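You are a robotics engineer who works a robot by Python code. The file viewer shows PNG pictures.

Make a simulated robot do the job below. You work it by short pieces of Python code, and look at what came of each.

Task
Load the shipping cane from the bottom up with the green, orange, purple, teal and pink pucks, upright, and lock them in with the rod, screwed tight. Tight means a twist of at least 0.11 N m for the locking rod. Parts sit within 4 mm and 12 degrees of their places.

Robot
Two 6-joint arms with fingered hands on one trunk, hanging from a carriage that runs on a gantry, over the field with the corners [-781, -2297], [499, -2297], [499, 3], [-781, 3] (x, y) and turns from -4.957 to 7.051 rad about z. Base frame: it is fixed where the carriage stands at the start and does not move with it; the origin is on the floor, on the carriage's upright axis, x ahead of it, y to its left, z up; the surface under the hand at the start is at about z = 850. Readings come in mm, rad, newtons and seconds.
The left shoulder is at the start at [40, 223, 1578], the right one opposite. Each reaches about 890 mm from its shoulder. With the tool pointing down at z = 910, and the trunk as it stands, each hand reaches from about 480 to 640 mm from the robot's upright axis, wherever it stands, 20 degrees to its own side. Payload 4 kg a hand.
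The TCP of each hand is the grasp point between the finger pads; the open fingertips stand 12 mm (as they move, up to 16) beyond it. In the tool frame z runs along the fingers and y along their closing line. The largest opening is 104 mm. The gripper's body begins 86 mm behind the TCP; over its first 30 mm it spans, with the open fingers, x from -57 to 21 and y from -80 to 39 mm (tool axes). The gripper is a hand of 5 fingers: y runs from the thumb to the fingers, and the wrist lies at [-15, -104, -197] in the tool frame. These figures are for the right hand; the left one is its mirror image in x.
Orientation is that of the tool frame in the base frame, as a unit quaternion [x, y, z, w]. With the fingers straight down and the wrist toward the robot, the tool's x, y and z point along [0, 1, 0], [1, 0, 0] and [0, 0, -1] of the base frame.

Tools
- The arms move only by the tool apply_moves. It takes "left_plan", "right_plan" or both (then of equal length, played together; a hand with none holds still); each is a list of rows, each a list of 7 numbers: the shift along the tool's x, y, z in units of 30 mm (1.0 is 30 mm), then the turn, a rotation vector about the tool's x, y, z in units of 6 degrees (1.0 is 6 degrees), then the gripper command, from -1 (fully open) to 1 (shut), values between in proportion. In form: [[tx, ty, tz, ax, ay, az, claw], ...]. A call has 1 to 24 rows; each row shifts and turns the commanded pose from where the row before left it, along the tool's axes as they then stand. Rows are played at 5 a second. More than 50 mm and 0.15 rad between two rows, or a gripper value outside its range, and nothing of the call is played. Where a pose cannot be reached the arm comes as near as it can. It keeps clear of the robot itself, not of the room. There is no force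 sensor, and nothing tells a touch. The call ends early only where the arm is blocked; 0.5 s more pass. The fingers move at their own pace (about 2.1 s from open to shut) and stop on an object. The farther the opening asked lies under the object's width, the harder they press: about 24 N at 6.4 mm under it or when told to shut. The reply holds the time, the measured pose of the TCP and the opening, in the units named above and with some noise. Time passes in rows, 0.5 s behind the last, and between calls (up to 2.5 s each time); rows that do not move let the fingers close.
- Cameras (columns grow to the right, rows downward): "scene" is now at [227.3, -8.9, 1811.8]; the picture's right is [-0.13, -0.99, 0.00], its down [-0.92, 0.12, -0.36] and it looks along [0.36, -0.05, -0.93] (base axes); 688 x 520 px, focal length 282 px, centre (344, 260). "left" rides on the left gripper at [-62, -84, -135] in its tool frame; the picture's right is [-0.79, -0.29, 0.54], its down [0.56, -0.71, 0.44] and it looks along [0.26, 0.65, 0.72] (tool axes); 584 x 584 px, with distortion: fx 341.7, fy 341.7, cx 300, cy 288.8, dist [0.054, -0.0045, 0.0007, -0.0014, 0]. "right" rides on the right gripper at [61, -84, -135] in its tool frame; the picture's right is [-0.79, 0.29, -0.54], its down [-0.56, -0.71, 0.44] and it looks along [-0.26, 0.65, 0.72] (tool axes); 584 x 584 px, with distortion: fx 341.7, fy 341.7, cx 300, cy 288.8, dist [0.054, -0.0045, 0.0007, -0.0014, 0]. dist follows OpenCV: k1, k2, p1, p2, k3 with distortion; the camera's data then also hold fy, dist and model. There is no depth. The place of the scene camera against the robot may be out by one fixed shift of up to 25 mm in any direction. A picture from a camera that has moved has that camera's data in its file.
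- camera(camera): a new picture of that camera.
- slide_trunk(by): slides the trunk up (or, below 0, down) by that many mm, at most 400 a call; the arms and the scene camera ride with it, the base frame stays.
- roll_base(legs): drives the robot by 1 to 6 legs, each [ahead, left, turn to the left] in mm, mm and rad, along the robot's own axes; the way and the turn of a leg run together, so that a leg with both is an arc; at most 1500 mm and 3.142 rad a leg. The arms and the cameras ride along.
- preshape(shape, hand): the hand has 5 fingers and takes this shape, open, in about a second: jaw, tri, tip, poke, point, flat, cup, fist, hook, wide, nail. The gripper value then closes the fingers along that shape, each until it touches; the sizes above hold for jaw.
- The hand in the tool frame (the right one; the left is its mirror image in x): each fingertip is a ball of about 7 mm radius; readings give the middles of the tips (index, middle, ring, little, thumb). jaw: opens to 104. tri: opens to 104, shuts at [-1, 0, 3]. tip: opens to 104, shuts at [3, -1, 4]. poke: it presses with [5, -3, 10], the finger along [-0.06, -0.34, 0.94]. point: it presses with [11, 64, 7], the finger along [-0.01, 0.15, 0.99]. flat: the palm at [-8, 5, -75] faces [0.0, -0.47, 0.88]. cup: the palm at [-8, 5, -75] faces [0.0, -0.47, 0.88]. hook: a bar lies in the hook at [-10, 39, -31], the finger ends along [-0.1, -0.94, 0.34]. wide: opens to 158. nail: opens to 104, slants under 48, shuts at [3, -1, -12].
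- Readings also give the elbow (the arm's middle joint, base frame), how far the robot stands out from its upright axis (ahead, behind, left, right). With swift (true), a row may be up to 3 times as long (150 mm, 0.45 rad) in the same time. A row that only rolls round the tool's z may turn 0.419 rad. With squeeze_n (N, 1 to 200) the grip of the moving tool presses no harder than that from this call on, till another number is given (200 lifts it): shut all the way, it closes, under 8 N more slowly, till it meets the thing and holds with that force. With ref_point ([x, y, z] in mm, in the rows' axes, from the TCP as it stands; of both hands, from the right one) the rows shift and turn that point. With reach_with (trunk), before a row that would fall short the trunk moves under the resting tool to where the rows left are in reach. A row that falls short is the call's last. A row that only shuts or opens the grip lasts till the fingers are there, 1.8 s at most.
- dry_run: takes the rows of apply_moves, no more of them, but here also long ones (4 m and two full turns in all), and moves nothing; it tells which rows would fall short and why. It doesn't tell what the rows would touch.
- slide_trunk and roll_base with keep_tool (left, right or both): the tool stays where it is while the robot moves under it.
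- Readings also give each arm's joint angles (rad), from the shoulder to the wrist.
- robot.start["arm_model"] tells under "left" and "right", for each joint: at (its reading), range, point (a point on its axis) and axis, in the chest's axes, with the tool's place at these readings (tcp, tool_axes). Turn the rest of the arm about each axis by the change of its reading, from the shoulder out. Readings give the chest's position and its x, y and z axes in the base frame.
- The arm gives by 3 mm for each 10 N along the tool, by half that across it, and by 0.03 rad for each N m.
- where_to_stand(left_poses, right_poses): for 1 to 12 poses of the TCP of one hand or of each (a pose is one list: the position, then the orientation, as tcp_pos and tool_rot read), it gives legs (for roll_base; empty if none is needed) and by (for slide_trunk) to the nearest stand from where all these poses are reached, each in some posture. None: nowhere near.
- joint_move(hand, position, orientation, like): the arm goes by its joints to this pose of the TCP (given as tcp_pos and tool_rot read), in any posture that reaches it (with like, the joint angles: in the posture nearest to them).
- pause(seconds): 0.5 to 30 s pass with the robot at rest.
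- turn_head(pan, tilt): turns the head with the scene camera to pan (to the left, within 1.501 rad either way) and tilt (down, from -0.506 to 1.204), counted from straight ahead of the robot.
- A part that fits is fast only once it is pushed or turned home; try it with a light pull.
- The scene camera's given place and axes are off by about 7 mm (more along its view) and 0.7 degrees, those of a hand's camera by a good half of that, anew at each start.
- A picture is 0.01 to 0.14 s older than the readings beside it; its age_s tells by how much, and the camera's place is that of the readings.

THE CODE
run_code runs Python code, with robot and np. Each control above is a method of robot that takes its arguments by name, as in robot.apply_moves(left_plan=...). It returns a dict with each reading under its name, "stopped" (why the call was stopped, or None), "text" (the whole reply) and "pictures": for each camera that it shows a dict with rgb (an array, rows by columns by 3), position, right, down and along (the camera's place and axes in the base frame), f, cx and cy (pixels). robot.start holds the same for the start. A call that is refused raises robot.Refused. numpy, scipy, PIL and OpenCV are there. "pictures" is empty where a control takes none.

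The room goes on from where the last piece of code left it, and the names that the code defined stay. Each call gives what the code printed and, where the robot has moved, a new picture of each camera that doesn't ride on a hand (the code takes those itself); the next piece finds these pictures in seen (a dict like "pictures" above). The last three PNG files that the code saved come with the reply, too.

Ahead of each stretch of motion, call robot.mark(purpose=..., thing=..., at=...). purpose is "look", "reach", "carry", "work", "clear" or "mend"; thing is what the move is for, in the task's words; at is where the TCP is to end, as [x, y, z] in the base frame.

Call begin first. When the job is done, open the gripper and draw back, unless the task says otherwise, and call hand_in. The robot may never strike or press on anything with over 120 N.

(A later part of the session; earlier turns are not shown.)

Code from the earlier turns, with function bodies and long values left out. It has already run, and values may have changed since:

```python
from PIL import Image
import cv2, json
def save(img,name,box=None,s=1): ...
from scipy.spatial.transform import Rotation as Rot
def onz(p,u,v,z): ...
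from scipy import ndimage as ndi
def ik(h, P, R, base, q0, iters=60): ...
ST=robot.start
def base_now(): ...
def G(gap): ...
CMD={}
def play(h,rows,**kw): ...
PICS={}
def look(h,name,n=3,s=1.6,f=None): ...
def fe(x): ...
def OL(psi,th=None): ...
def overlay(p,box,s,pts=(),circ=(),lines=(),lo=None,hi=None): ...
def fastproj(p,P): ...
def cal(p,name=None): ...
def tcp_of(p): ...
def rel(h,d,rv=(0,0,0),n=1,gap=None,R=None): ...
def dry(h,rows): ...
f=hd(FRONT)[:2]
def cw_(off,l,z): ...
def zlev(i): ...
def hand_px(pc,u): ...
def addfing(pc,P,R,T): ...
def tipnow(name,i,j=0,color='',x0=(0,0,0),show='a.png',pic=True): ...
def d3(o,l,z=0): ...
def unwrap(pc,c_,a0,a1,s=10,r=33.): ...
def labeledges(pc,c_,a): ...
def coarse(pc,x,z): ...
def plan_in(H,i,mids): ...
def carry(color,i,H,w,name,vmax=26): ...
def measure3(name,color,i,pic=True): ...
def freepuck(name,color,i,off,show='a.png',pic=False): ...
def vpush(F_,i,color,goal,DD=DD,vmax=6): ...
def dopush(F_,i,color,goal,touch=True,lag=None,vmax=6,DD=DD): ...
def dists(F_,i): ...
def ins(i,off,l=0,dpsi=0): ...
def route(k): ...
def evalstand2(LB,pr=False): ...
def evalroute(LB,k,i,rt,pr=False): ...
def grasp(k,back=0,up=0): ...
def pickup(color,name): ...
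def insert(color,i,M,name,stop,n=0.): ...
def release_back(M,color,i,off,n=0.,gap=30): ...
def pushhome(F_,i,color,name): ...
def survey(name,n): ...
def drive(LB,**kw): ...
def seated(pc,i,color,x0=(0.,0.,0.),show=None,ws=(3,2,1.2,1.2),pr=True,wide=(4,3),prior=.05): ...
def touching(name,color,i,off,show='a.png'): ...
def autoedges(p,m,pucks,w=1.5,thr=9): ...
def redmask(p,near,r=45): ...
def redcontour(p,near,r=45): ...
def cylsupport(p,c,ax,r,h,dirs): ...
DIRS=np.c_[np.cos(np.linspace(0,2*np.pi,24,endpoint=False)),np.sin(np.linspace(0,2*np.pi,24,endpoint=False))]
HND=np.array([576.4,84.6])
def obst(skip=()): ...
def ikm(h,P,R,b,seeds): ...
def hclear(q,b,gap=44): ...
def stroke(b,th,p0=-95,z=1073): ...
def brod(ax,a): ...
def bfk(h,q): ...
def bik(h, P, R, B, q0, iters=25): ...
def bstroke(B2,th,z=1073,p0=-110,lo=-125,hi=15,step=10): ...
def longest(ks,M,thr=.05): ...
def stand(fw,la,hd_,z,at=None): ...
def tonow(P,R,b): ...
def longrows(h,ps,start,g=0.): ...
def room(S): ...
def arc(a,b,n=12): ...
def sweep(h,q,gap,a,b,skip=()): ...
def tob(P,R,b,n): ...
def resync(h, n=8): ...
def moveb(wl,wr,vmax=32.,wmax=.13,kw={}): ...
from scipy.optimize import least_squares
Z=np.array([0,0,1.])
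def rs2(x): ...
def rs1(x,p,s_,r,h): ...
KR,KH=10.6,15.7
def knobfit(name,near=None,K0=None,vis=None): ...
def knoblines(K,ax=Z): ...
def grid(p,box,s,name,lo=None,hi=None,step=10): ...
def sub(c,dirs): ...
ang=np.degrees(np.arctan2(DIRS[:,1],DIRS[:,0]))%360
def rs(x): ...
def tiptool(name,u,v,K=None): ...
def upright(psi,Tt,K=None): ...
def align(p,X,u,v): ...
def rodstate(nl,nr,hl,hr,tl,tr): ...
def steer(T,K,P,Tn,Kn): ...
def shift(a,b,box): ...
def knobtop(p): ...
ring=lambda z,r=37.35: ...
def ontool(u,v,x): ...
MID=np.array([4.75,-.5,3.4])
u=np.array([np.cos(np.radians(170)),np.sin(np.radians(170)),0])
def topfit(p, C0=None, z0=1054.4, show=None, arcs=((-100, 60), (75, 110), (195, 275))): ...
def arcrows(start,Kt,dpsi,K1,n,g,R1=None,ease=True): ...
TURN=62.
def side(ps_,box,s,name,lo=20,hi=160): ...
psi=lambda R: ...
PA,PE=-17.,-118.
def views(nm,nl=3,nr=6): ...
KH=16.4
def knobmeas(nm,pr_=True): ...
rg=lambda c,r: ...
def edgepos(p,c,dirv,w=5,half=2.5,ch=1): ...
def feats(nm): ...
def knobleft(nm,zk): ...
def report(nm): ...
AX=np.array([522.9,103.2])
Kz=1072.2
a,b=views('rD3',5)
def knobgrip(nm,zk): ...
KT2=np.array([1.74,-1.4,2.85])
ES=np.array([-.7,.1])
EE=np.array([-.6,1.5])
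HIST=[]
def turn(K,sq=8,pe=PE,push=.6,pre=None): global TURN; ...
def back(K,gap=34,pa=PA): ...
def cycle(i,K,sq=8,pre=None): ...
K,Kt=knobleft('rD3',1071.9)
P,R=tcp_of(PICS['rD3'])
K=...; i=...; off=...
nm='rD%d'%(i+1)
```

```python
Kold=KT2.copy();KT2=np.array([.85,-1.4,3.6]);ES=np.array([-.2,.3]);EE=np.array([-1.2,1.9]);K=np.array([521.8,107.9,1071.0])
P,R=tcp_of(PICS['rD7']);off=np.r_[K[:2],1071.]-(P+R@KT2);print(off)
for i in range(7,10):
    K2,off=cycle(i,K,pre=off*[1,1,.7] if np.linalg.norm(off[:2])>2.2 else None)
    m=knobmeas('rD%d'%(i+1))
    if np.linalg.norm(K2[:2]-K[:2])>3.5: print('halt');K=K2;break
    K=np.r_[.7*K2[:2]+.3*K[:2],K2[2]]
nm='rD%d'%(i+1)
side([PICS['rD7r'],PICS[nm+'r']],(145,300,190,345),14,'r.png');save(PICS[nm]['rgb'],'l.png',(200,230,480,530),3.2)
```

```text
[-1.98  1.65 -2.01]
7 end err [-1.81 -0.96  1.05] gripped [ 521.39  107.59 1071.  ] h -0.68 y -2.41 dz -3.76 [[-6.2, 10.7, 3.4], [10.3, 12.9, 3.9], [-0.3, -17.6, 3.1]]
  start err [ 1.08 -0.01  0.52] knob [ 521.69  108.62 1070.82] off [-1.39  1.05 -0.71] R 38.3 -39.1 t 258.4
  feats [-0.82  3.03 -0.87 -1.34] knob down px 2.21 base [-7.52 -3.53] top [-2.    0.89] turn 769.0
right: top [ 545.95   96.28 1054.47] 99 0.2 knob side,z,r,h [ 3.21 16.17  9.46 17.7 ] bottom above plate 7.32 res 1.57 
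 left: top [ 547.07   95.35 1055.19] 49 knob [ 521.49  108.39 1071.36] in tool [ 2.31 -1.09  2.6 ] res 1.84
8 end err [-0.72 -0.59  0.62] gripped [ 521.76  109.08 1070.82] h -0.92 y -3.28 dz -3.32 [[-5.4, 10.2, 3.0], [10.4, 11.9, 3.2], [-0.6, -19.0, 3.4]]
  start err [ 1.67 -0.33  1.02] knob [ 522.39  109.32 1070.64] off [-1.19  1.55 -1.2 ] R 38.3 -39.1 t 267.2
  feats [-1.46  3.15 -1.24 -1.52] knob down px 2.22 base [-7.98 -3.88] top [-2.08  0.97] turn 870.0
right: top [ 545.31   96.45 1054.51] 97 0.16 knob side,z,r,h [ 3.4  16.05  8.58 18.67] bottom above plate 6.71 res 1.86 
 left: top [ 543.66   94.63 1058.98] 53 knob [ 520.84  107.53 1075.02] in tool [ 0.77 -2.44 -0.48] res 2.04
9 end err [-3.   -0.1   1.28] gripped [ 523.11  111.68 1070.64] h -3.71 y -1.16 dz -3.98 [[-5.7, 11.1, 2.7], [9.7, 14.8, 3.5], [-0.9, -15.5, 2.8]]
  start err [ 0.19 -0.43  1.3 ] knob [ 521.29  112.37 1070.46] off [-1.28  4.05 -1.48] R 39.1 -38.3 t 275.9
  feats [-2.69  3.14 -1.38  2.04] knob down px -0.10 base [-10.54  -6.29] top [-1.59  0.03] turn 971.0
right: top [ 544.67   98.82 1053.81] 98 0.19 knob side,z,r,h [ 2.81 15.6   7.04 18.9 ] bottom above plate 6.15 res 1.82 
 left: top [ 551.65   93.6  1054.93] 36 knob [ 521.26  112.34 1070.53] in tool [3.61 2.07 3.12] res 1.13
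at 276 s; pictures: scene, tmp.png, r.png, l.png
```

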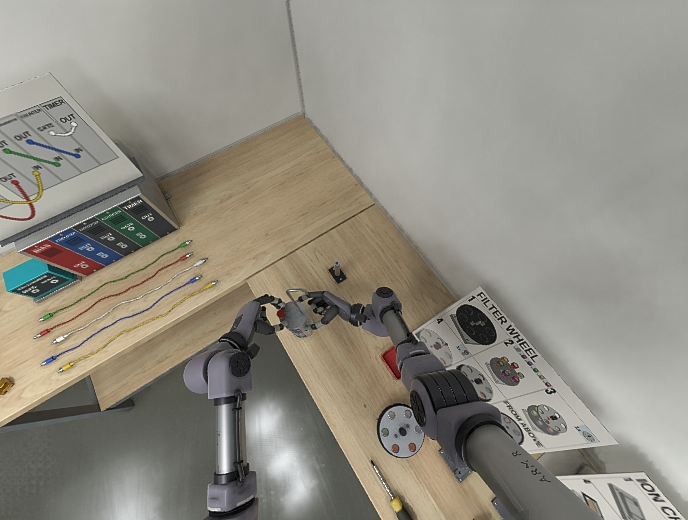

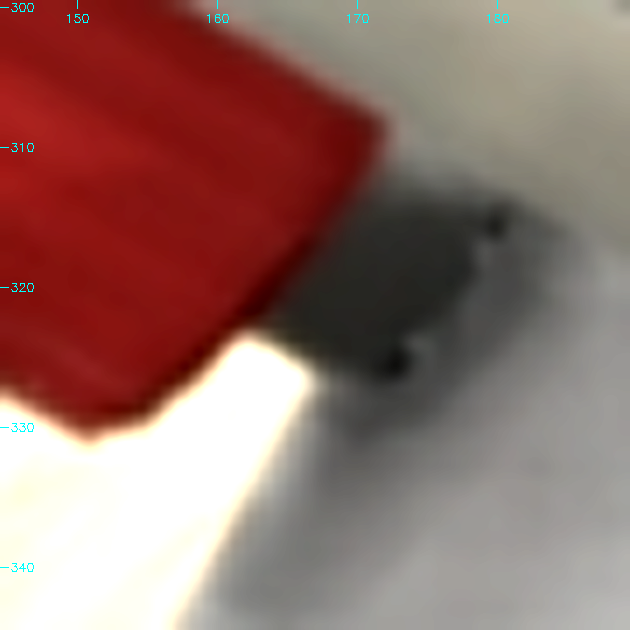

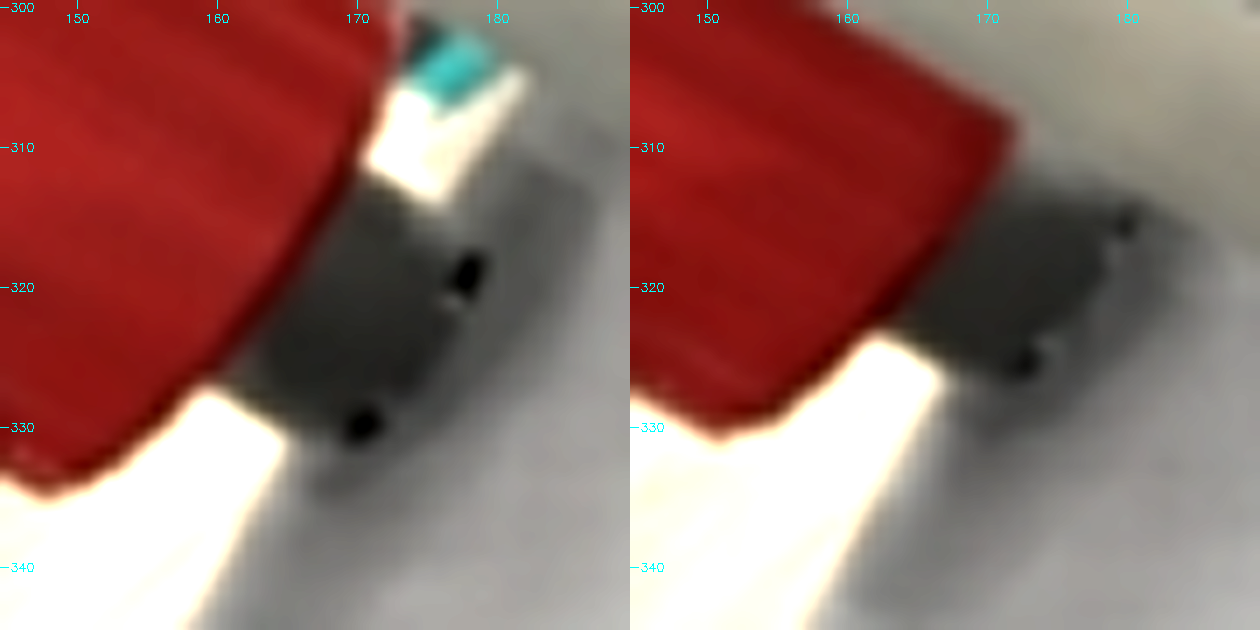

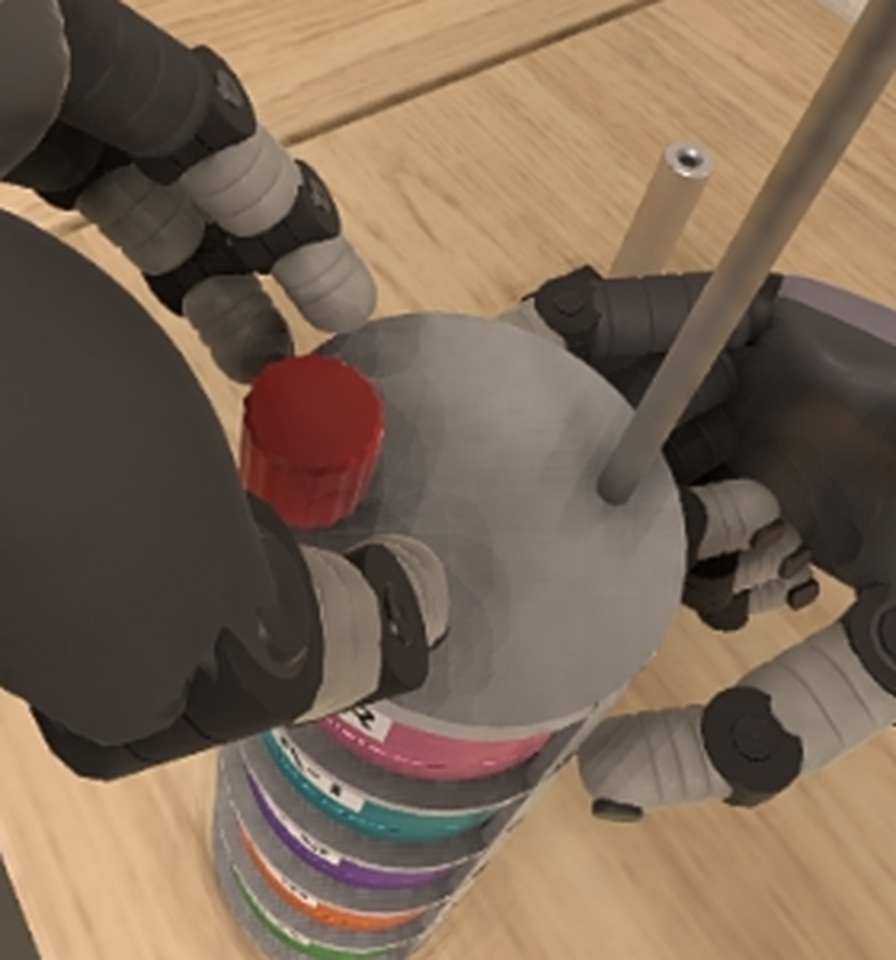

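```python
side([PICS['rE6r'],PICS['rE8r'],PICS['rE9r']],(0,130,260,420),1.9,'r.png',10,220)
side([PICS['rE6'],PICS['rE8'],PICS['rE9']],(170,170,400,520),2.,'l.png',10,220)
grid(PICS['rD10'],(260,310,440,470),6,'s.png',10,200)
```

```text
at 276 s; pictures: tmp.png, l.png, s.png
```

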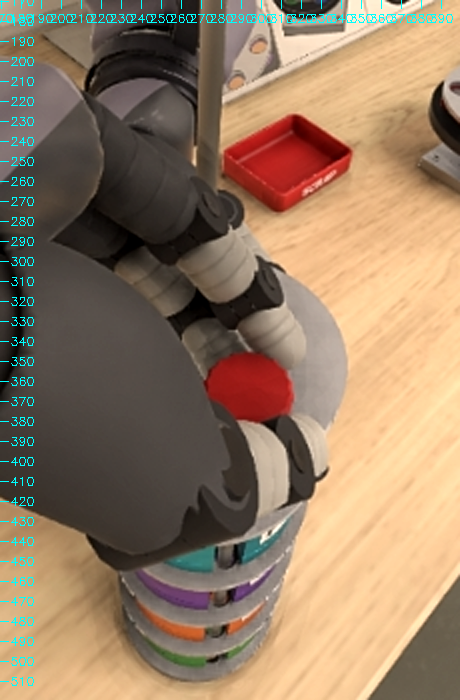

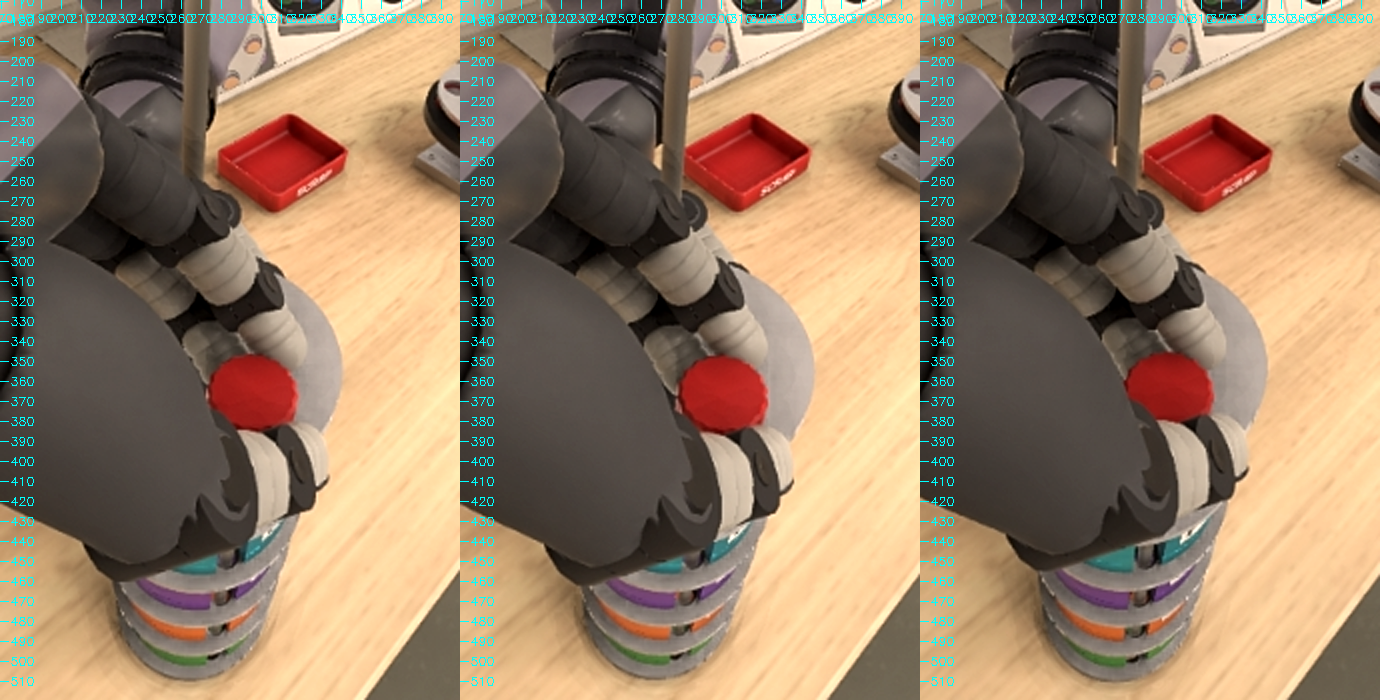

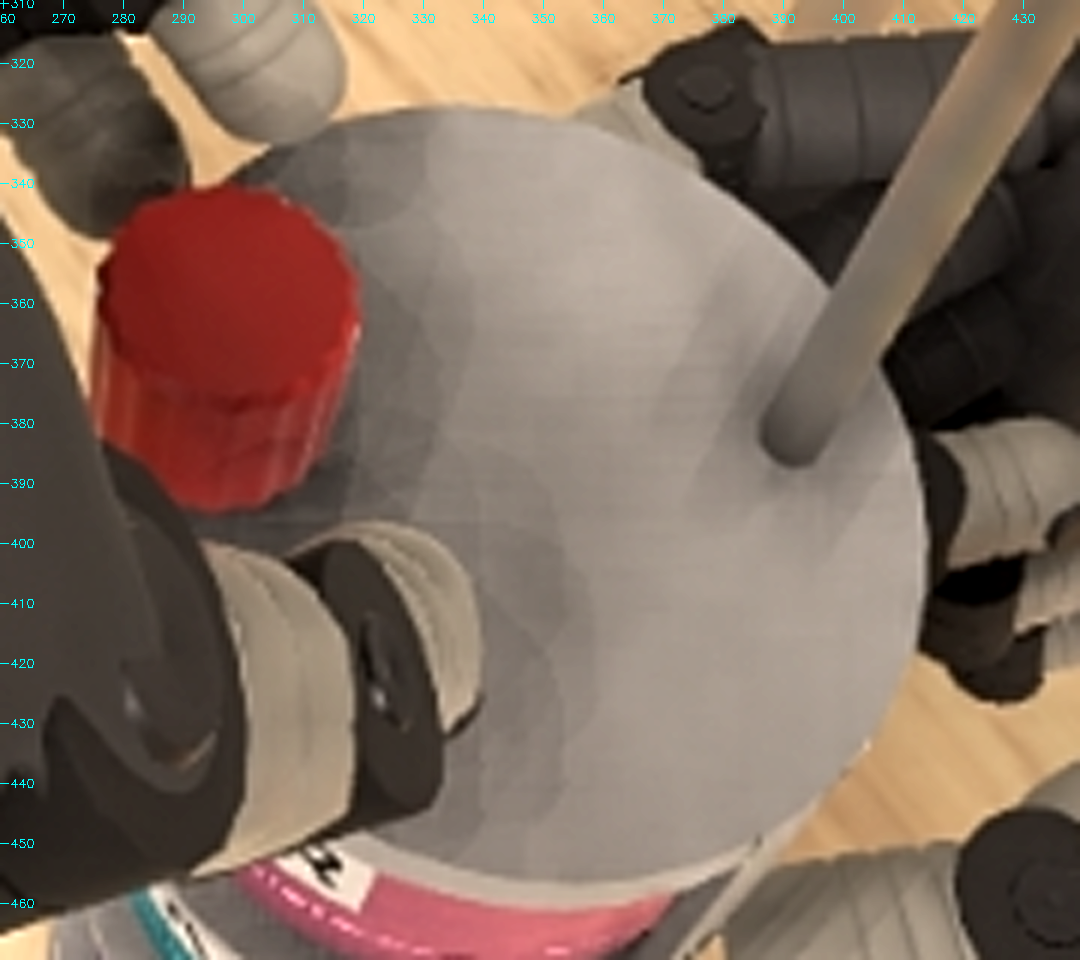

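```python
def side(ps_,box,s,name,lo=20,hi=160,ticks=True):
    ims=[]
    for p in ps_:
        im=cv2.resize(p['rgb'][box[1]:box[3],box[0]:box[2]],None,fx=s,fy=s,interpolation=cv2.INTER_CUBIC).astype(float);ims.append(np.clip((im-lo)/(hi-lo)*255,0,255).astype(np.uint8))
    Image.fromarray(np.concatenate(ims,1)).save(name)
side([PICS['rE6r'],PICS['rE8r'],PICS['rE9r']],(0,130,260,420),1.9,'r.png',10,220)
def canepose(nm,guess,hpx):
    pl=cal(PICS[nm]);x,n_,e=topfit(pl,C0=guess,z0=1055.,arcs=((-135,-45),(20,75)))
    H=onz(pl,*hpx,x[2]);K=knobleft(nm,x[2]+16)[0]
    print(nm,'top',x,n_,round(e,2),'handle',H,'front by handle %.1f'%np.degrees(np.arctan2(*(x-H)[1::-1])),'by knob %.1f'%np.degrees(np.arctan2(*(K-x)[1::-1])),'knob-handle %.1f'%np.degrees(np.arctan2(*(K-H)[1::-1])));return x,H,K
canepose('rD1',(550,93.5),(392.6,366.6));canepose('rD7',(546.5,96),(390.3,378.3));x,H,Kk=canepose('rD10',(544.7,98.8),(392.2,382.3))
Image.fromarray(overlay(cal(PICS['rD10']),(230,290,460,530),4,lines=[rg(x,37.35),rg(H,3.5),rg(np.r_[x[:2],857],37.35),rg(np.r_[x[:2],934.8],37.35)])).save('l.png')
HNDo=HND.copy();HND=H[:2].copy();fo=f.copy()
q=ik('left',np.r_[Kk[:2],1070.5]-OL(-118,50)@KT2,OL(-118,50),base_now(),[.38,-.1,1.2,.64,-1.9,-1.2])[0]
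print(hclear(q,base_now(),18),hclear(q,base_now(),34))
```

```text
rD1 top [ 549.91   93.13 1055.96] 70 0.19 handle [ 575.03   84.19 1055.96] front by handle 160.4 by knob 158.4 knob-handle 159.4
rD7 top [ 544.3    95.12 1057.81] 53 0.26 handle [ 568.85   84.13 1057.81] front by handle 155.9 by knob 152.9 knob-handle 154.4
rD10 top [ 544.95   97.82 1055.1 ] 72 0.2 handle [ 567.87   84.34 1055.1 ] front by handle 149.5 by knob 149.2 knob-handle 149.4
17.656688669699594 12.449244913179708
at 276 s; pictures: r.png, l.png
```

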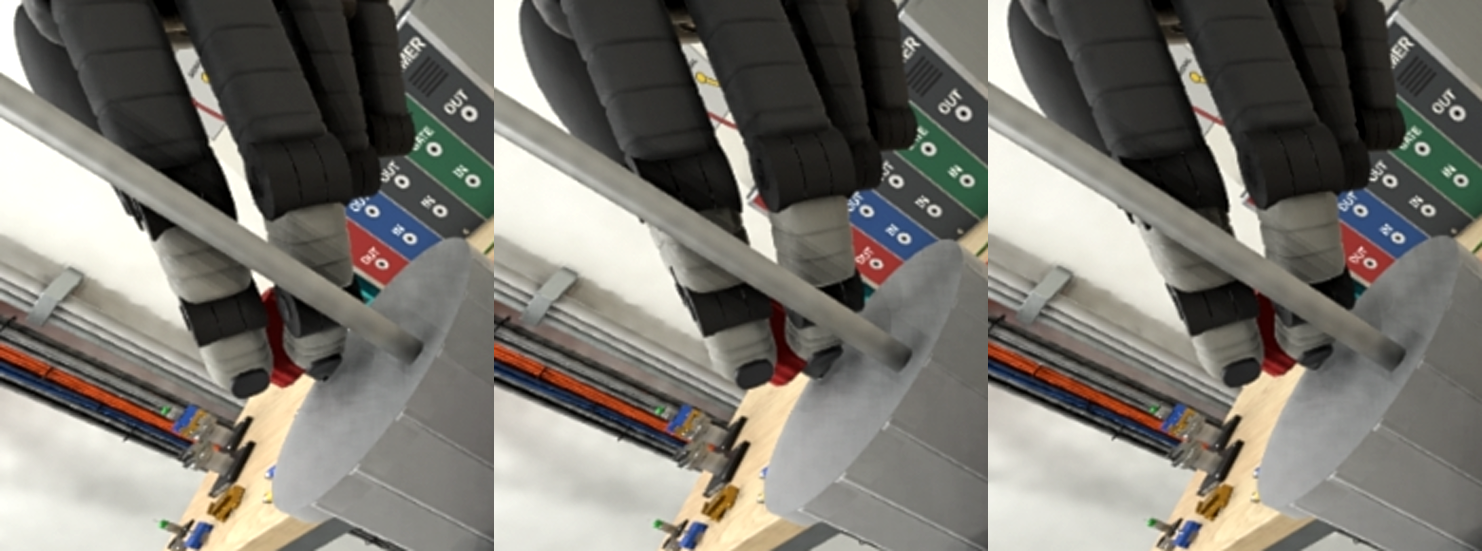

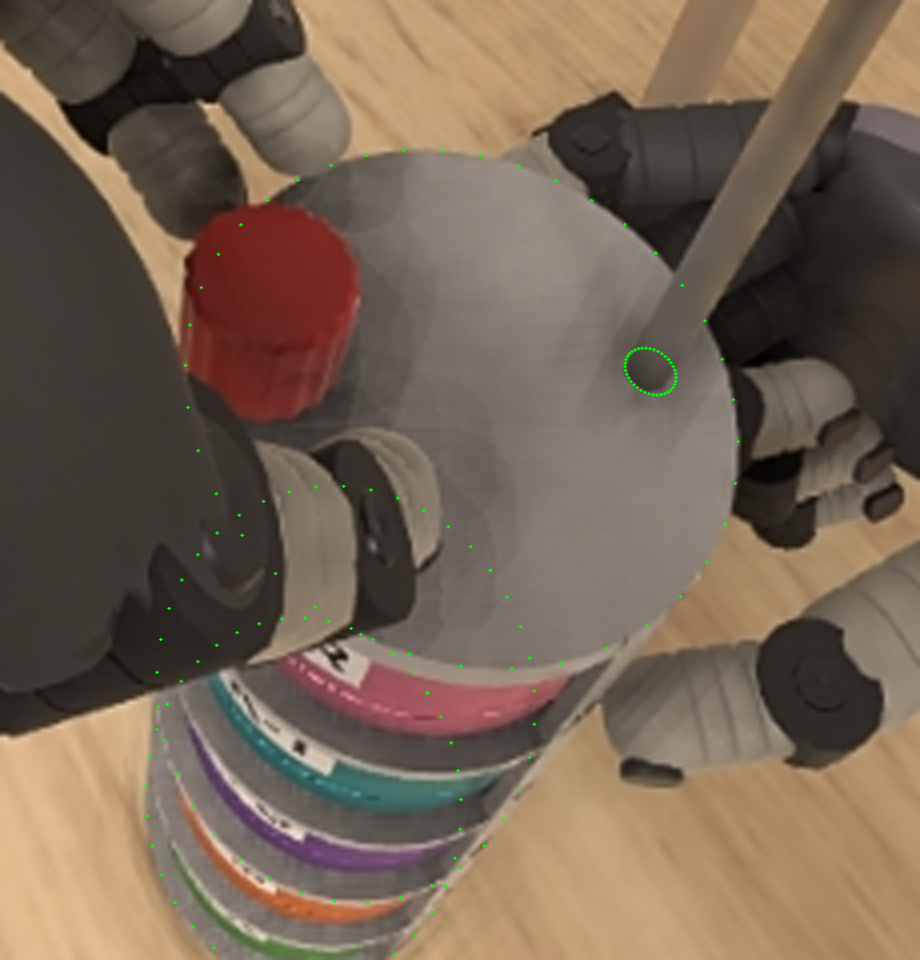

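```python
CN=np.array([544.8,98.6]);FR=149.4;TOP0=np.r_[CN,1054.6]
PRt,RRt=tcp_of(PICS['rD10r']);x,n_,e=topfit(cal(PICS['rD10r']),C0=CN,z0=1054.5,arcs=((-100,50),(195,275)));print(x,n_,e)
mid=PRt+RRt@MID;want=np.r_[(x[:2]+CN)/2,x[2]-43.4]-10.8*u;d=want-mid;print('mid',mid,'shift',d,'err',PRt-CMD['right'][0])
robot.mark(purpose='reach',thing='shipping cane',at=[float(v) for v in CMD['right'][0]+d])
rows=[[0,0,0,0,0,0,G(88)]]+rel('right',d,(0,0,0),2,gap=88)+[[0,0,0,0,0,0,G(88)]]+[[0,0,0,0,0,0,1.]];t=dry('right',rows);print(t[:80]);assert 'every row' in t
play('right',rows,squeeze_n=18);print(ST['right_finger_gap'],ST['right_fingertips'],ST['time'])
a=look('left','rF0',5,None);b=look('right','rF0r',6,None)
PRt,RRt=tcp_of(b);x,n_,e=topfit(cal(b),C0=CN,z0=1054.5,arcs=((-100,50),(195,275)));F=np.array(ST['right_fingertips']);W=PRt+F[[0,4]]@RRt.T
print(x,n_,e,'tips r',np.linalg.norm(W[:,:2]-x[:2],axis=1),'along',(W[:,:2]-x[:2])@u[:2],'dz',W[:,2]-x[2]+43.4)
print('cane in left pic',shift(PICS['rD10'],a,(330,340,400,460)))
save(a['rgb'],'l.png',(200,230,480,530),3.2);save(b['rgb'],'r.png',(80,220,400,540),3)
```

```text
[ 544.73   98.8  1053.83] 95 0.18823855239860138
mid [ 562.94   93.13 1010.12] shift [-7.54  3.7   0.31] err [ 0.13  2.77 -0.08]
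every row is in reach
right fingertips at the last pose, as now bent (base frame
67.3 [[8.7, 39.1, 3.9], [-8.9, -3.8, -51.1], [-25.8, -6.9, -59.7], [-41.7, -10.1, -65.7], [-0.5, -40.0, 3.4]] 279.5
[ 545.85   96.91 1053.64] 98 0.1624033297032208 tips r [40.51 41.83] along [-10.25 -10.68] dz [0.87 0.08]
cane in left pic [ 0.34 -0.45]
at 280 s; pictures: scene, l.png, r.png
```

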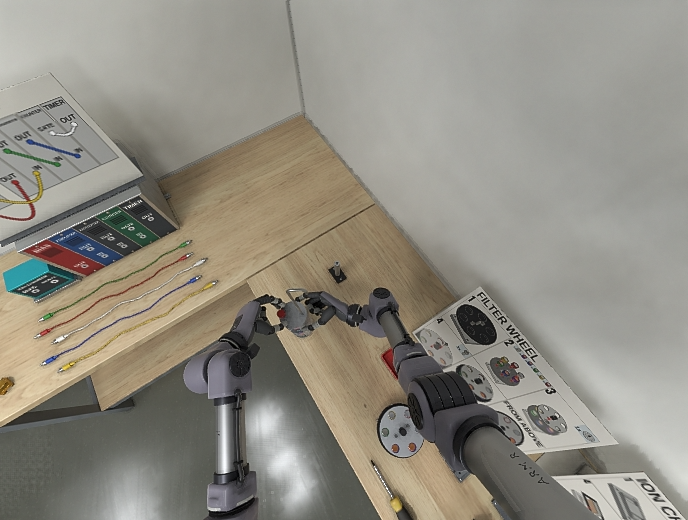

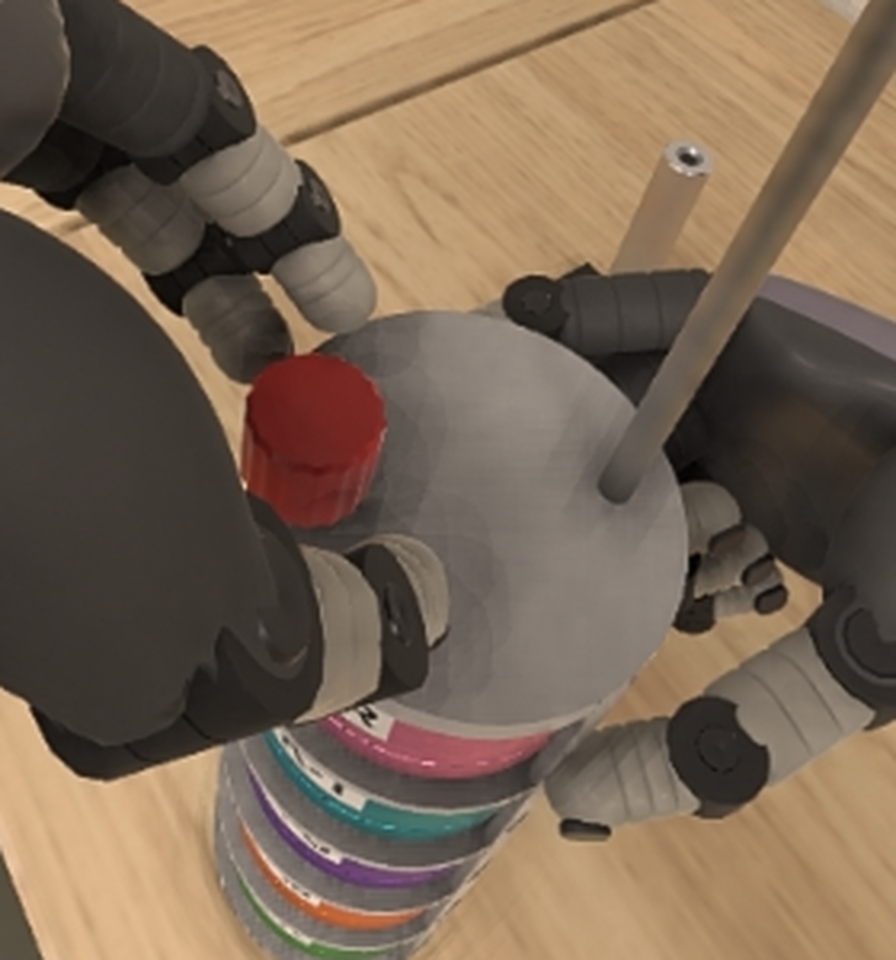

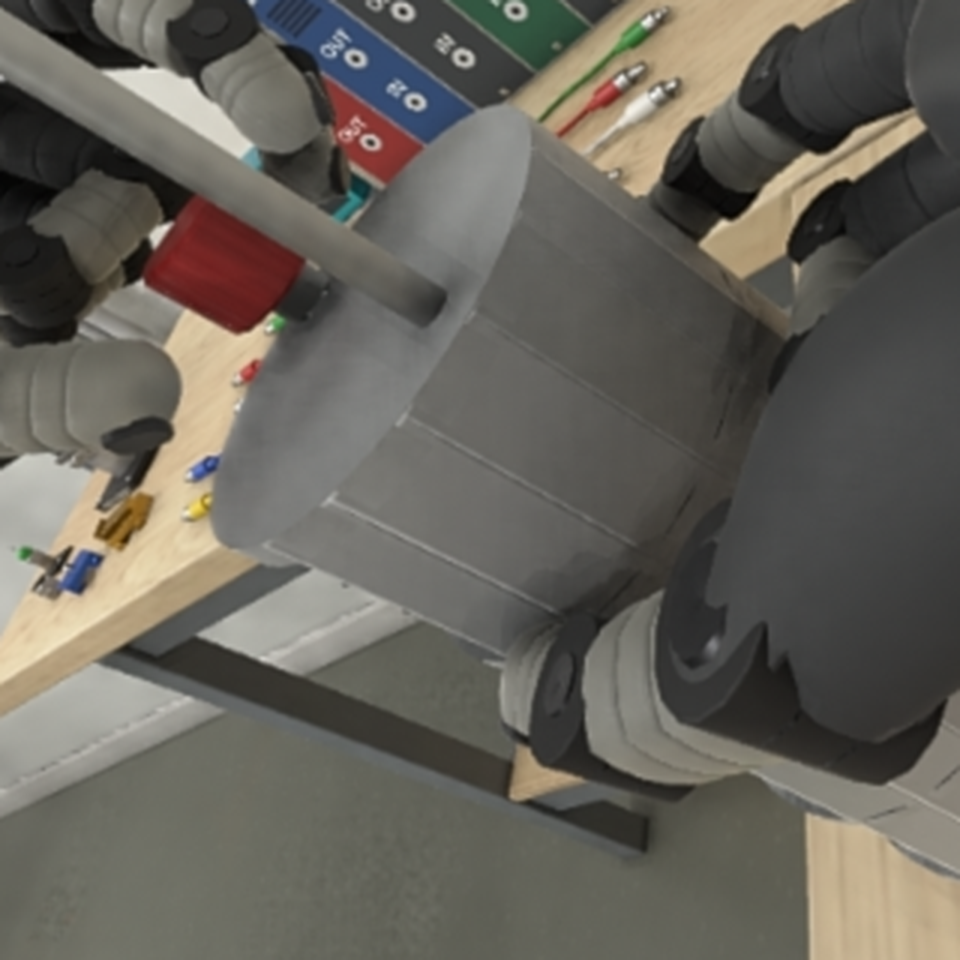

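```python
def flute(nm,zk,show=False,nn=None):
    a=PICS[nm];pl=cal(a);K=knobleft(nm,zk)[0];top=K+[0,0,KH/2]
    im=a['rgb'].astype(np.float32);red=(im[...,0]-im[...,1])/(im[...,0]+10)
    vd=np.degrees(np.arctan2(*(K-pl['position'])[1::-1]));A=np.radians(vd+np.arange(-85,86,1.));rr=np.arange(8.5,12.5,.05)
    X=top+np.stack([np.cos(A)[:,None]*rr,np.sin(A)[:,None]*rr,np.zeros((len(A),len(rr)))],-1);uv=fastproj(pl,X.reshape(-1,3))
    v=ndi.map_coordinates(red,[uv[:,1],uv[:,0]],order=3).reshape(len(A),-1);lo=v[:,-6:].mean(1,keepdims=True);hi=v[:,:6].mean(1,keepdims=True)
    r=8.5+.05*np.clip((v-lo)/(hi-lo),0,1).sum(1);r-=ndi.gaussian_filter1d(r,12,mode='nearest');r=np.clip(r,-.35,.35)
    w=np.hanning(len(A))**.5;sp={n:(r*w*np.exp(-1j*n*A)).sum()/w.sum()*2 for n in range(10,31)}
    if nn is None: return sp
    return np.degrees(-np.angle(sp[nn]))/nn%(360/nn),abs(sp[nn])
S=[flute('rD%d'%i,1072.3-.19*(i-1)) for i in range(1,11)]
print({n:round(np.mean([abs(s[n]) for s in S]),3) for n in range(10,31)})
side([PICS['rD10'],PICS['rF0']],(268,335,328,400),10,'l.png',10,200);side([PICS['rF0r']],(120,275,200,345),12,'r.png',10,200)
```

```text
{10: np.float64(0.035), 11: np.float64(0.038), 12: np.float64(0.038), 13: np.float64(0.035), 14: np.float64(0.04), 15: np.float64(0.04), 16: np.float64(0.053), 17: np.float64(0.109), 18: np.float64(0.127), 19: np.float64(0.094), 20: np.float64(0.05), 21: np.float64(0.031), 22: np.float64(0.025), 23: np.float64(0.024), 24: np.float64(0.024), 25: np.float64(0.024), 26: np.float64(0.023), 27: np.float64(0.019), 28: np.float64(0.015), 29: np.float64(0.015), 30: np.float64(0.017)}
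at 280 s; pictures: l.png, r.png
```

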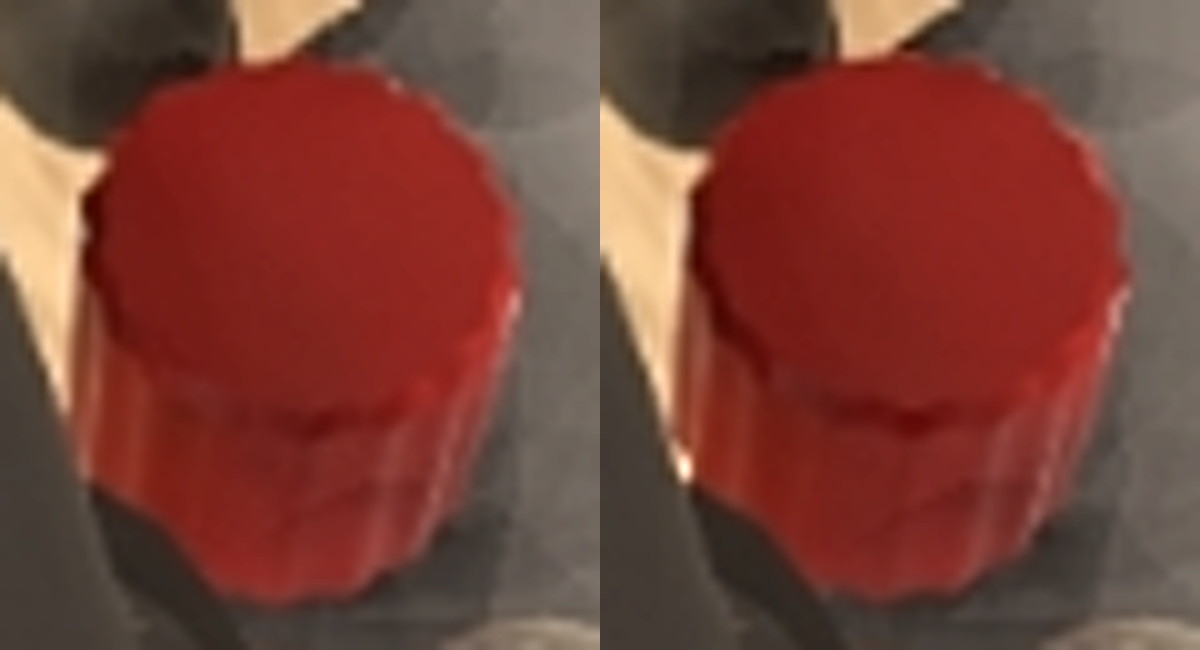

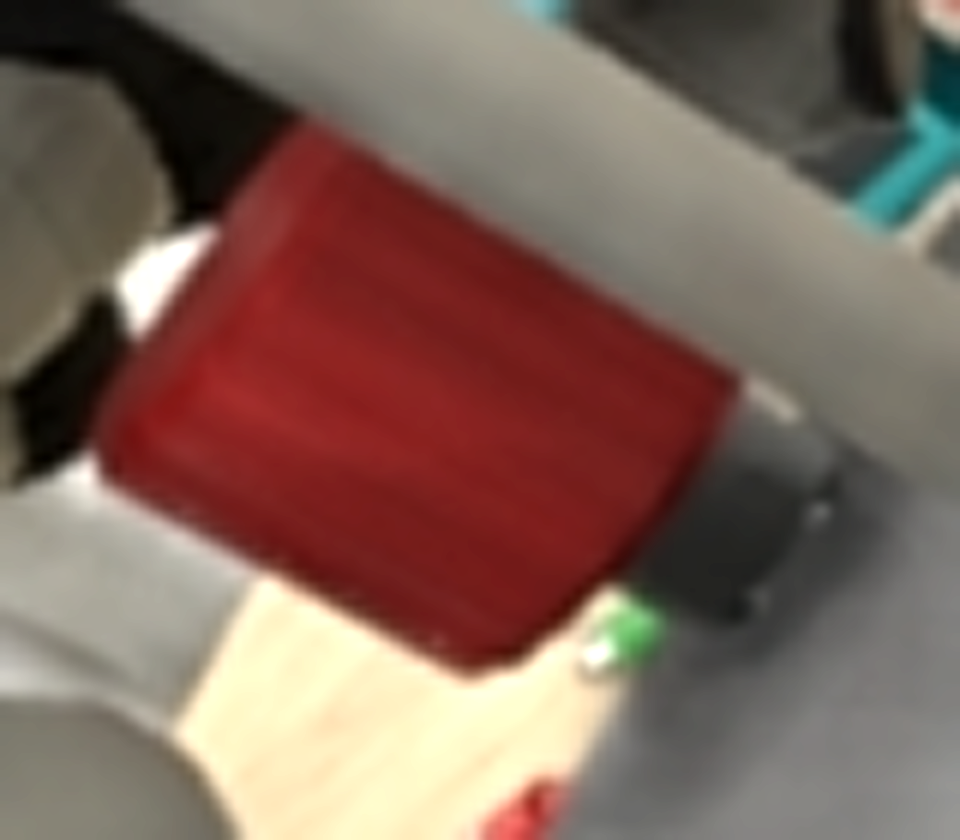

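```python
def height(nm,C0,fr):
    pr=cal(PICS[nm+'r']);x,n_,e=topfit(pr,C0=C0,z0=1054.4,arcs=((-100,50),(195,275)))
    hole=x+28.05*np.array([np.cos(np.radians(fr)),np.sin(np.radians(fr)),0])
    cr=redcontour(pr,fastproj(pr,(hole+[0,0,16])[None])[0],42);sr=(cr@DIRS.T).max(0);mk=(ang>=44)&(ang<=196)
    side_=np.cross(hole-pr['position'],Z);side_/=np.linalg.norm(side_)
    s=least_squares(lambda y:(cylsupport(pr,hole+side_*y[0]+Z*y[1],Z,10.1,17.2,DIRS)-sr)[mk],[0,16.5],loss='soft_l1',f_scale=.3)
    return s.x[1],s.x[0],x
C0s=[(549.9,94.5),(548.5,95.2),(548,95.3),(547.5,95.5),(547,96),(547,96),(546.3,96.5),(546,96.3),(545.4,96.5),(544.7,98.8)];frs=[160,160,159,158.5,157,156.5,154.5,154,153,149.4]
for i in range(1,11): print(i,np.round(flute('rD%d'%i,1072.3-.19*(i-1),nn=18),2),[np.round(v,2) for v in height('rD%d'%i,C0s[i-1],frs[i-1])])
print('F0',np.round(flute('rF0',1070.6,nn=18),2),height('rF0',(545.5,97.5),149.4))
```

```text
1 [9.25 0.12] [np.float64(17.43), np.float64(-0.09), array([ 549.9 ,   94.92, 1055.55])]
2 [13.92  0.13] [np.float64(17.24), np.float64(-0.29), array([ 547.65,   95.78, 1053.3 ])]
3 [15.41  0.16] [np.float64(17.16), np.float64(-0.07), array([ 548.08,   95.29, 1054.16])]
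4 [0.44 0.13] [np.float64(16.56), np.float64(0.15), array([ 547.83,   95.51, 1054.21])]
5 [11.94  0.13] [np.float64(16.57), np.float64(-0.14), array([ 547.26,   95.99, 1053.32])]
6 [1.42 0.11] [np.float64(16.16), np.float64(0.23), array([ 546.88,   96.36, 1053.4 ])]
7 [4.28 0.09] [np.float64(16.25), np.float64(0.06), array([ 546.34,   96.55, 1054.55])]
8 [6.62 0.12] [np.float64(16.04), np.float64(0.33), array([ 546.03,   96.25, 1054.51])]
9 [13.9   0.12] [np.float64(16.05), np.float64(0.54), array([ 545.29,   96.5 , 1054.5 ])]
10 [16.9   0.17] [np.float64(15.91), np.float64(-0.08), array([ 544.74,   98.79, 1053.84])]
F0 [16.93  0.15] (np.float64(15.79458031355865), np.float64(0.0379611513101401), array([ 545.86,   96.91, 1053.64]))
at 280 s; pictures: none, as the robot has not moved
```

```python
EE=np.array([-1.4,.8]);ES=np.array([.4,0.])
def cyc2(i,K,sq,pre=None,pe=PE):
    turn(K,sq,pre=pre,pe=pe,push=.4);a=look('left','rG%d'%i,4,None);b=look('right','rG%dr'%i,4,None);P,R=tcp_of(a);kg=knobgrip('rG%d'%i,K[2])
    print(i,'end err',P-CMD['left'][0],np.degrees(Rot.from_matrix(R@CMD['left'][1].T).as_rotvec()),'gripped',kg[0],kg[2],np.array(ST['left_fingertips'])[[0,1,4]].tolist())
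def meas2(i,K):
    nm='rF%d'%i;a=look('left',nm,6,None);b=look('right',nm+'r',6,None);P,R=tcp_of(a);K2,Kt=knobleft(nm,K[2])
    hh=height(nm,(545.5,97.5),149.4)
    print('  knob',K2,'off',R@(Kt-KT2),'flute',np.round(flute(nm,K[2],nn=18),2),'height %.2f side %.2f'%hh[:2],hh[2],'R',ST['right_fingertips'][0][1],ST['right_fingertips'][4][1],'t',ST['time'])
    return K2,R@(Kt-KT2)
K,Kt=knobleft('rF0',1070.7);P,R=tcp_of(PICS['rF0']);off=R@(Kt-KT2);print(K,off)
robot.mark(purpose='work',thing='locking rod',at=[float(v) for v in K-OL(PE,50)@KT2])
cyc2(0,K,16,pre=off*[1,1,.7]);back(K);K2,off=meas2(1,K)
side([PICS['rF0r'],PICS['rF1r']],(140,285,200,345),10,'r.png',10,200);side([PICS['rG0'],PICS['rF1']],(230,270,430,500),3.2,'l.png',0,230)
```

```text
[ 521.27  112.18 1070.7 ] [-1.12  3.96 -1.1 ]
0 end err [-1.67 -0.67 -0.14] [-0.13  0.03 -0.2 ] gripped [ 519.8   112.43 1070.7 ] h 0.71 y -3.27 dz -2.77 [[-6.1, 11.3, 4.1], [10.1, 11.4, 2.9], [0.3, -18.9, 2.8]]
  knob [ 520.39  112.34 1070.7 ] off [-0.58 -1.17  0.59] flute [3.78 0.17] height 15.40 side 0.27 [ 545.48   96.4  1053.67] R 39.1 -40.0 t 288.3
at 288 s; pictures: scene, r.png, l.png
```

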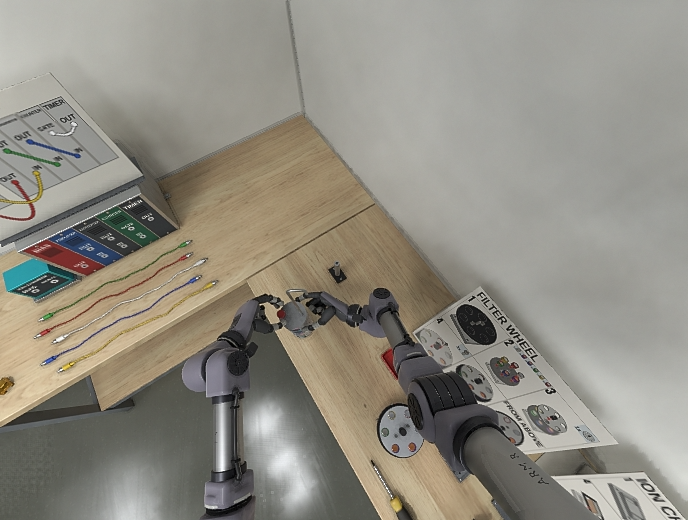

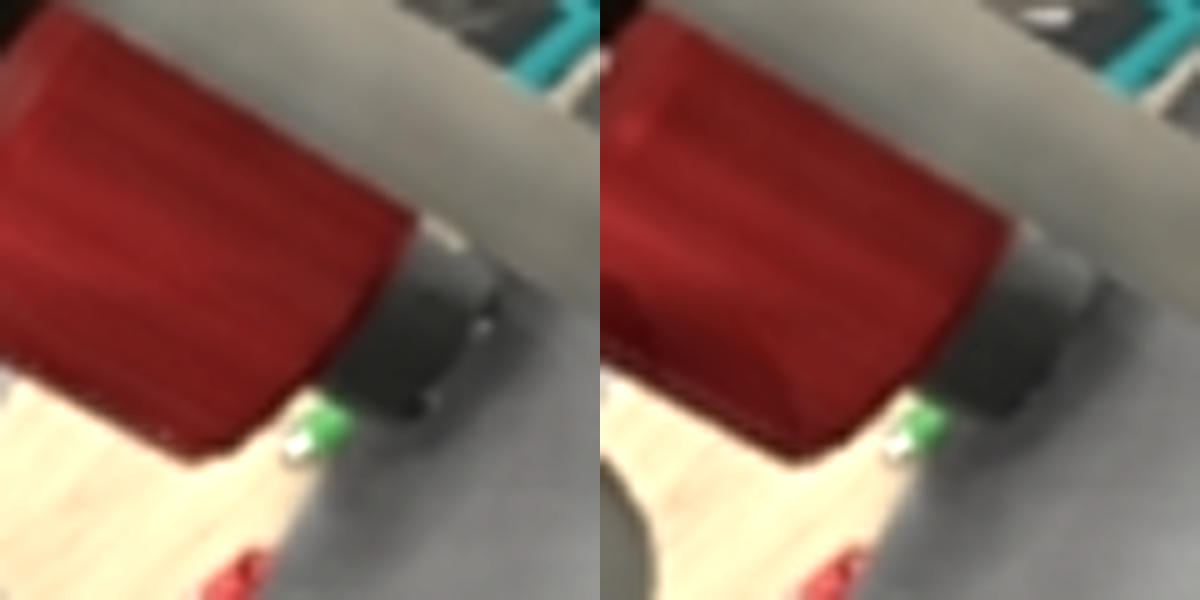

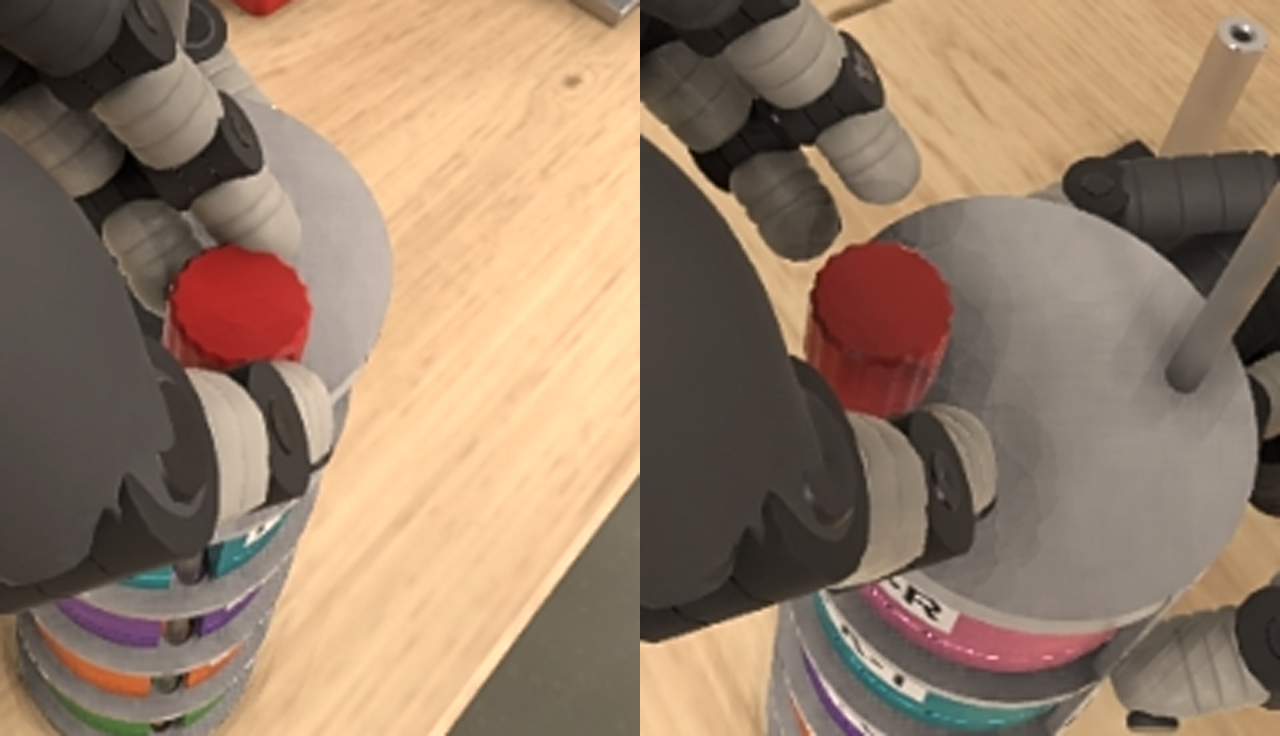

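```python
K=np.array([520.5,112.2,1070.5]);EE=np.array([-1.5,.2])
cyc2(1,K,16);back(K);K2,off=meas2(2,K)
side([PICS['rF1r'],PICS['rF2r']],(140,285,200,345),10,'r.png',10,200);side([PICS['rG1'],PICS['rF2']],(230,270,430,500),3.2,'l.png',0,230)
```

```text
1 end err [ 0.77 -1.87  1.44] [-0.17  0.01  0.03] gripped [ 521.92  112.   1070.5 ] h 0.41 y -3.03 dz -4.34 [[-5.7, 10.8, 4.1], [10.1, 12.1, 3.7], [-0.6, -18.0, 3.7]]
  knob [ 521.88  110.87 1070.5 ] off [ 0.42 -0.54 -3.18] flute [4.98 0.14] height 14.88 side 0.48 [ 543.96   98.7  1054.08] R 39.1 -40.0 t 296.8
at 297 s; pictures: scene, r.png, l.png
```

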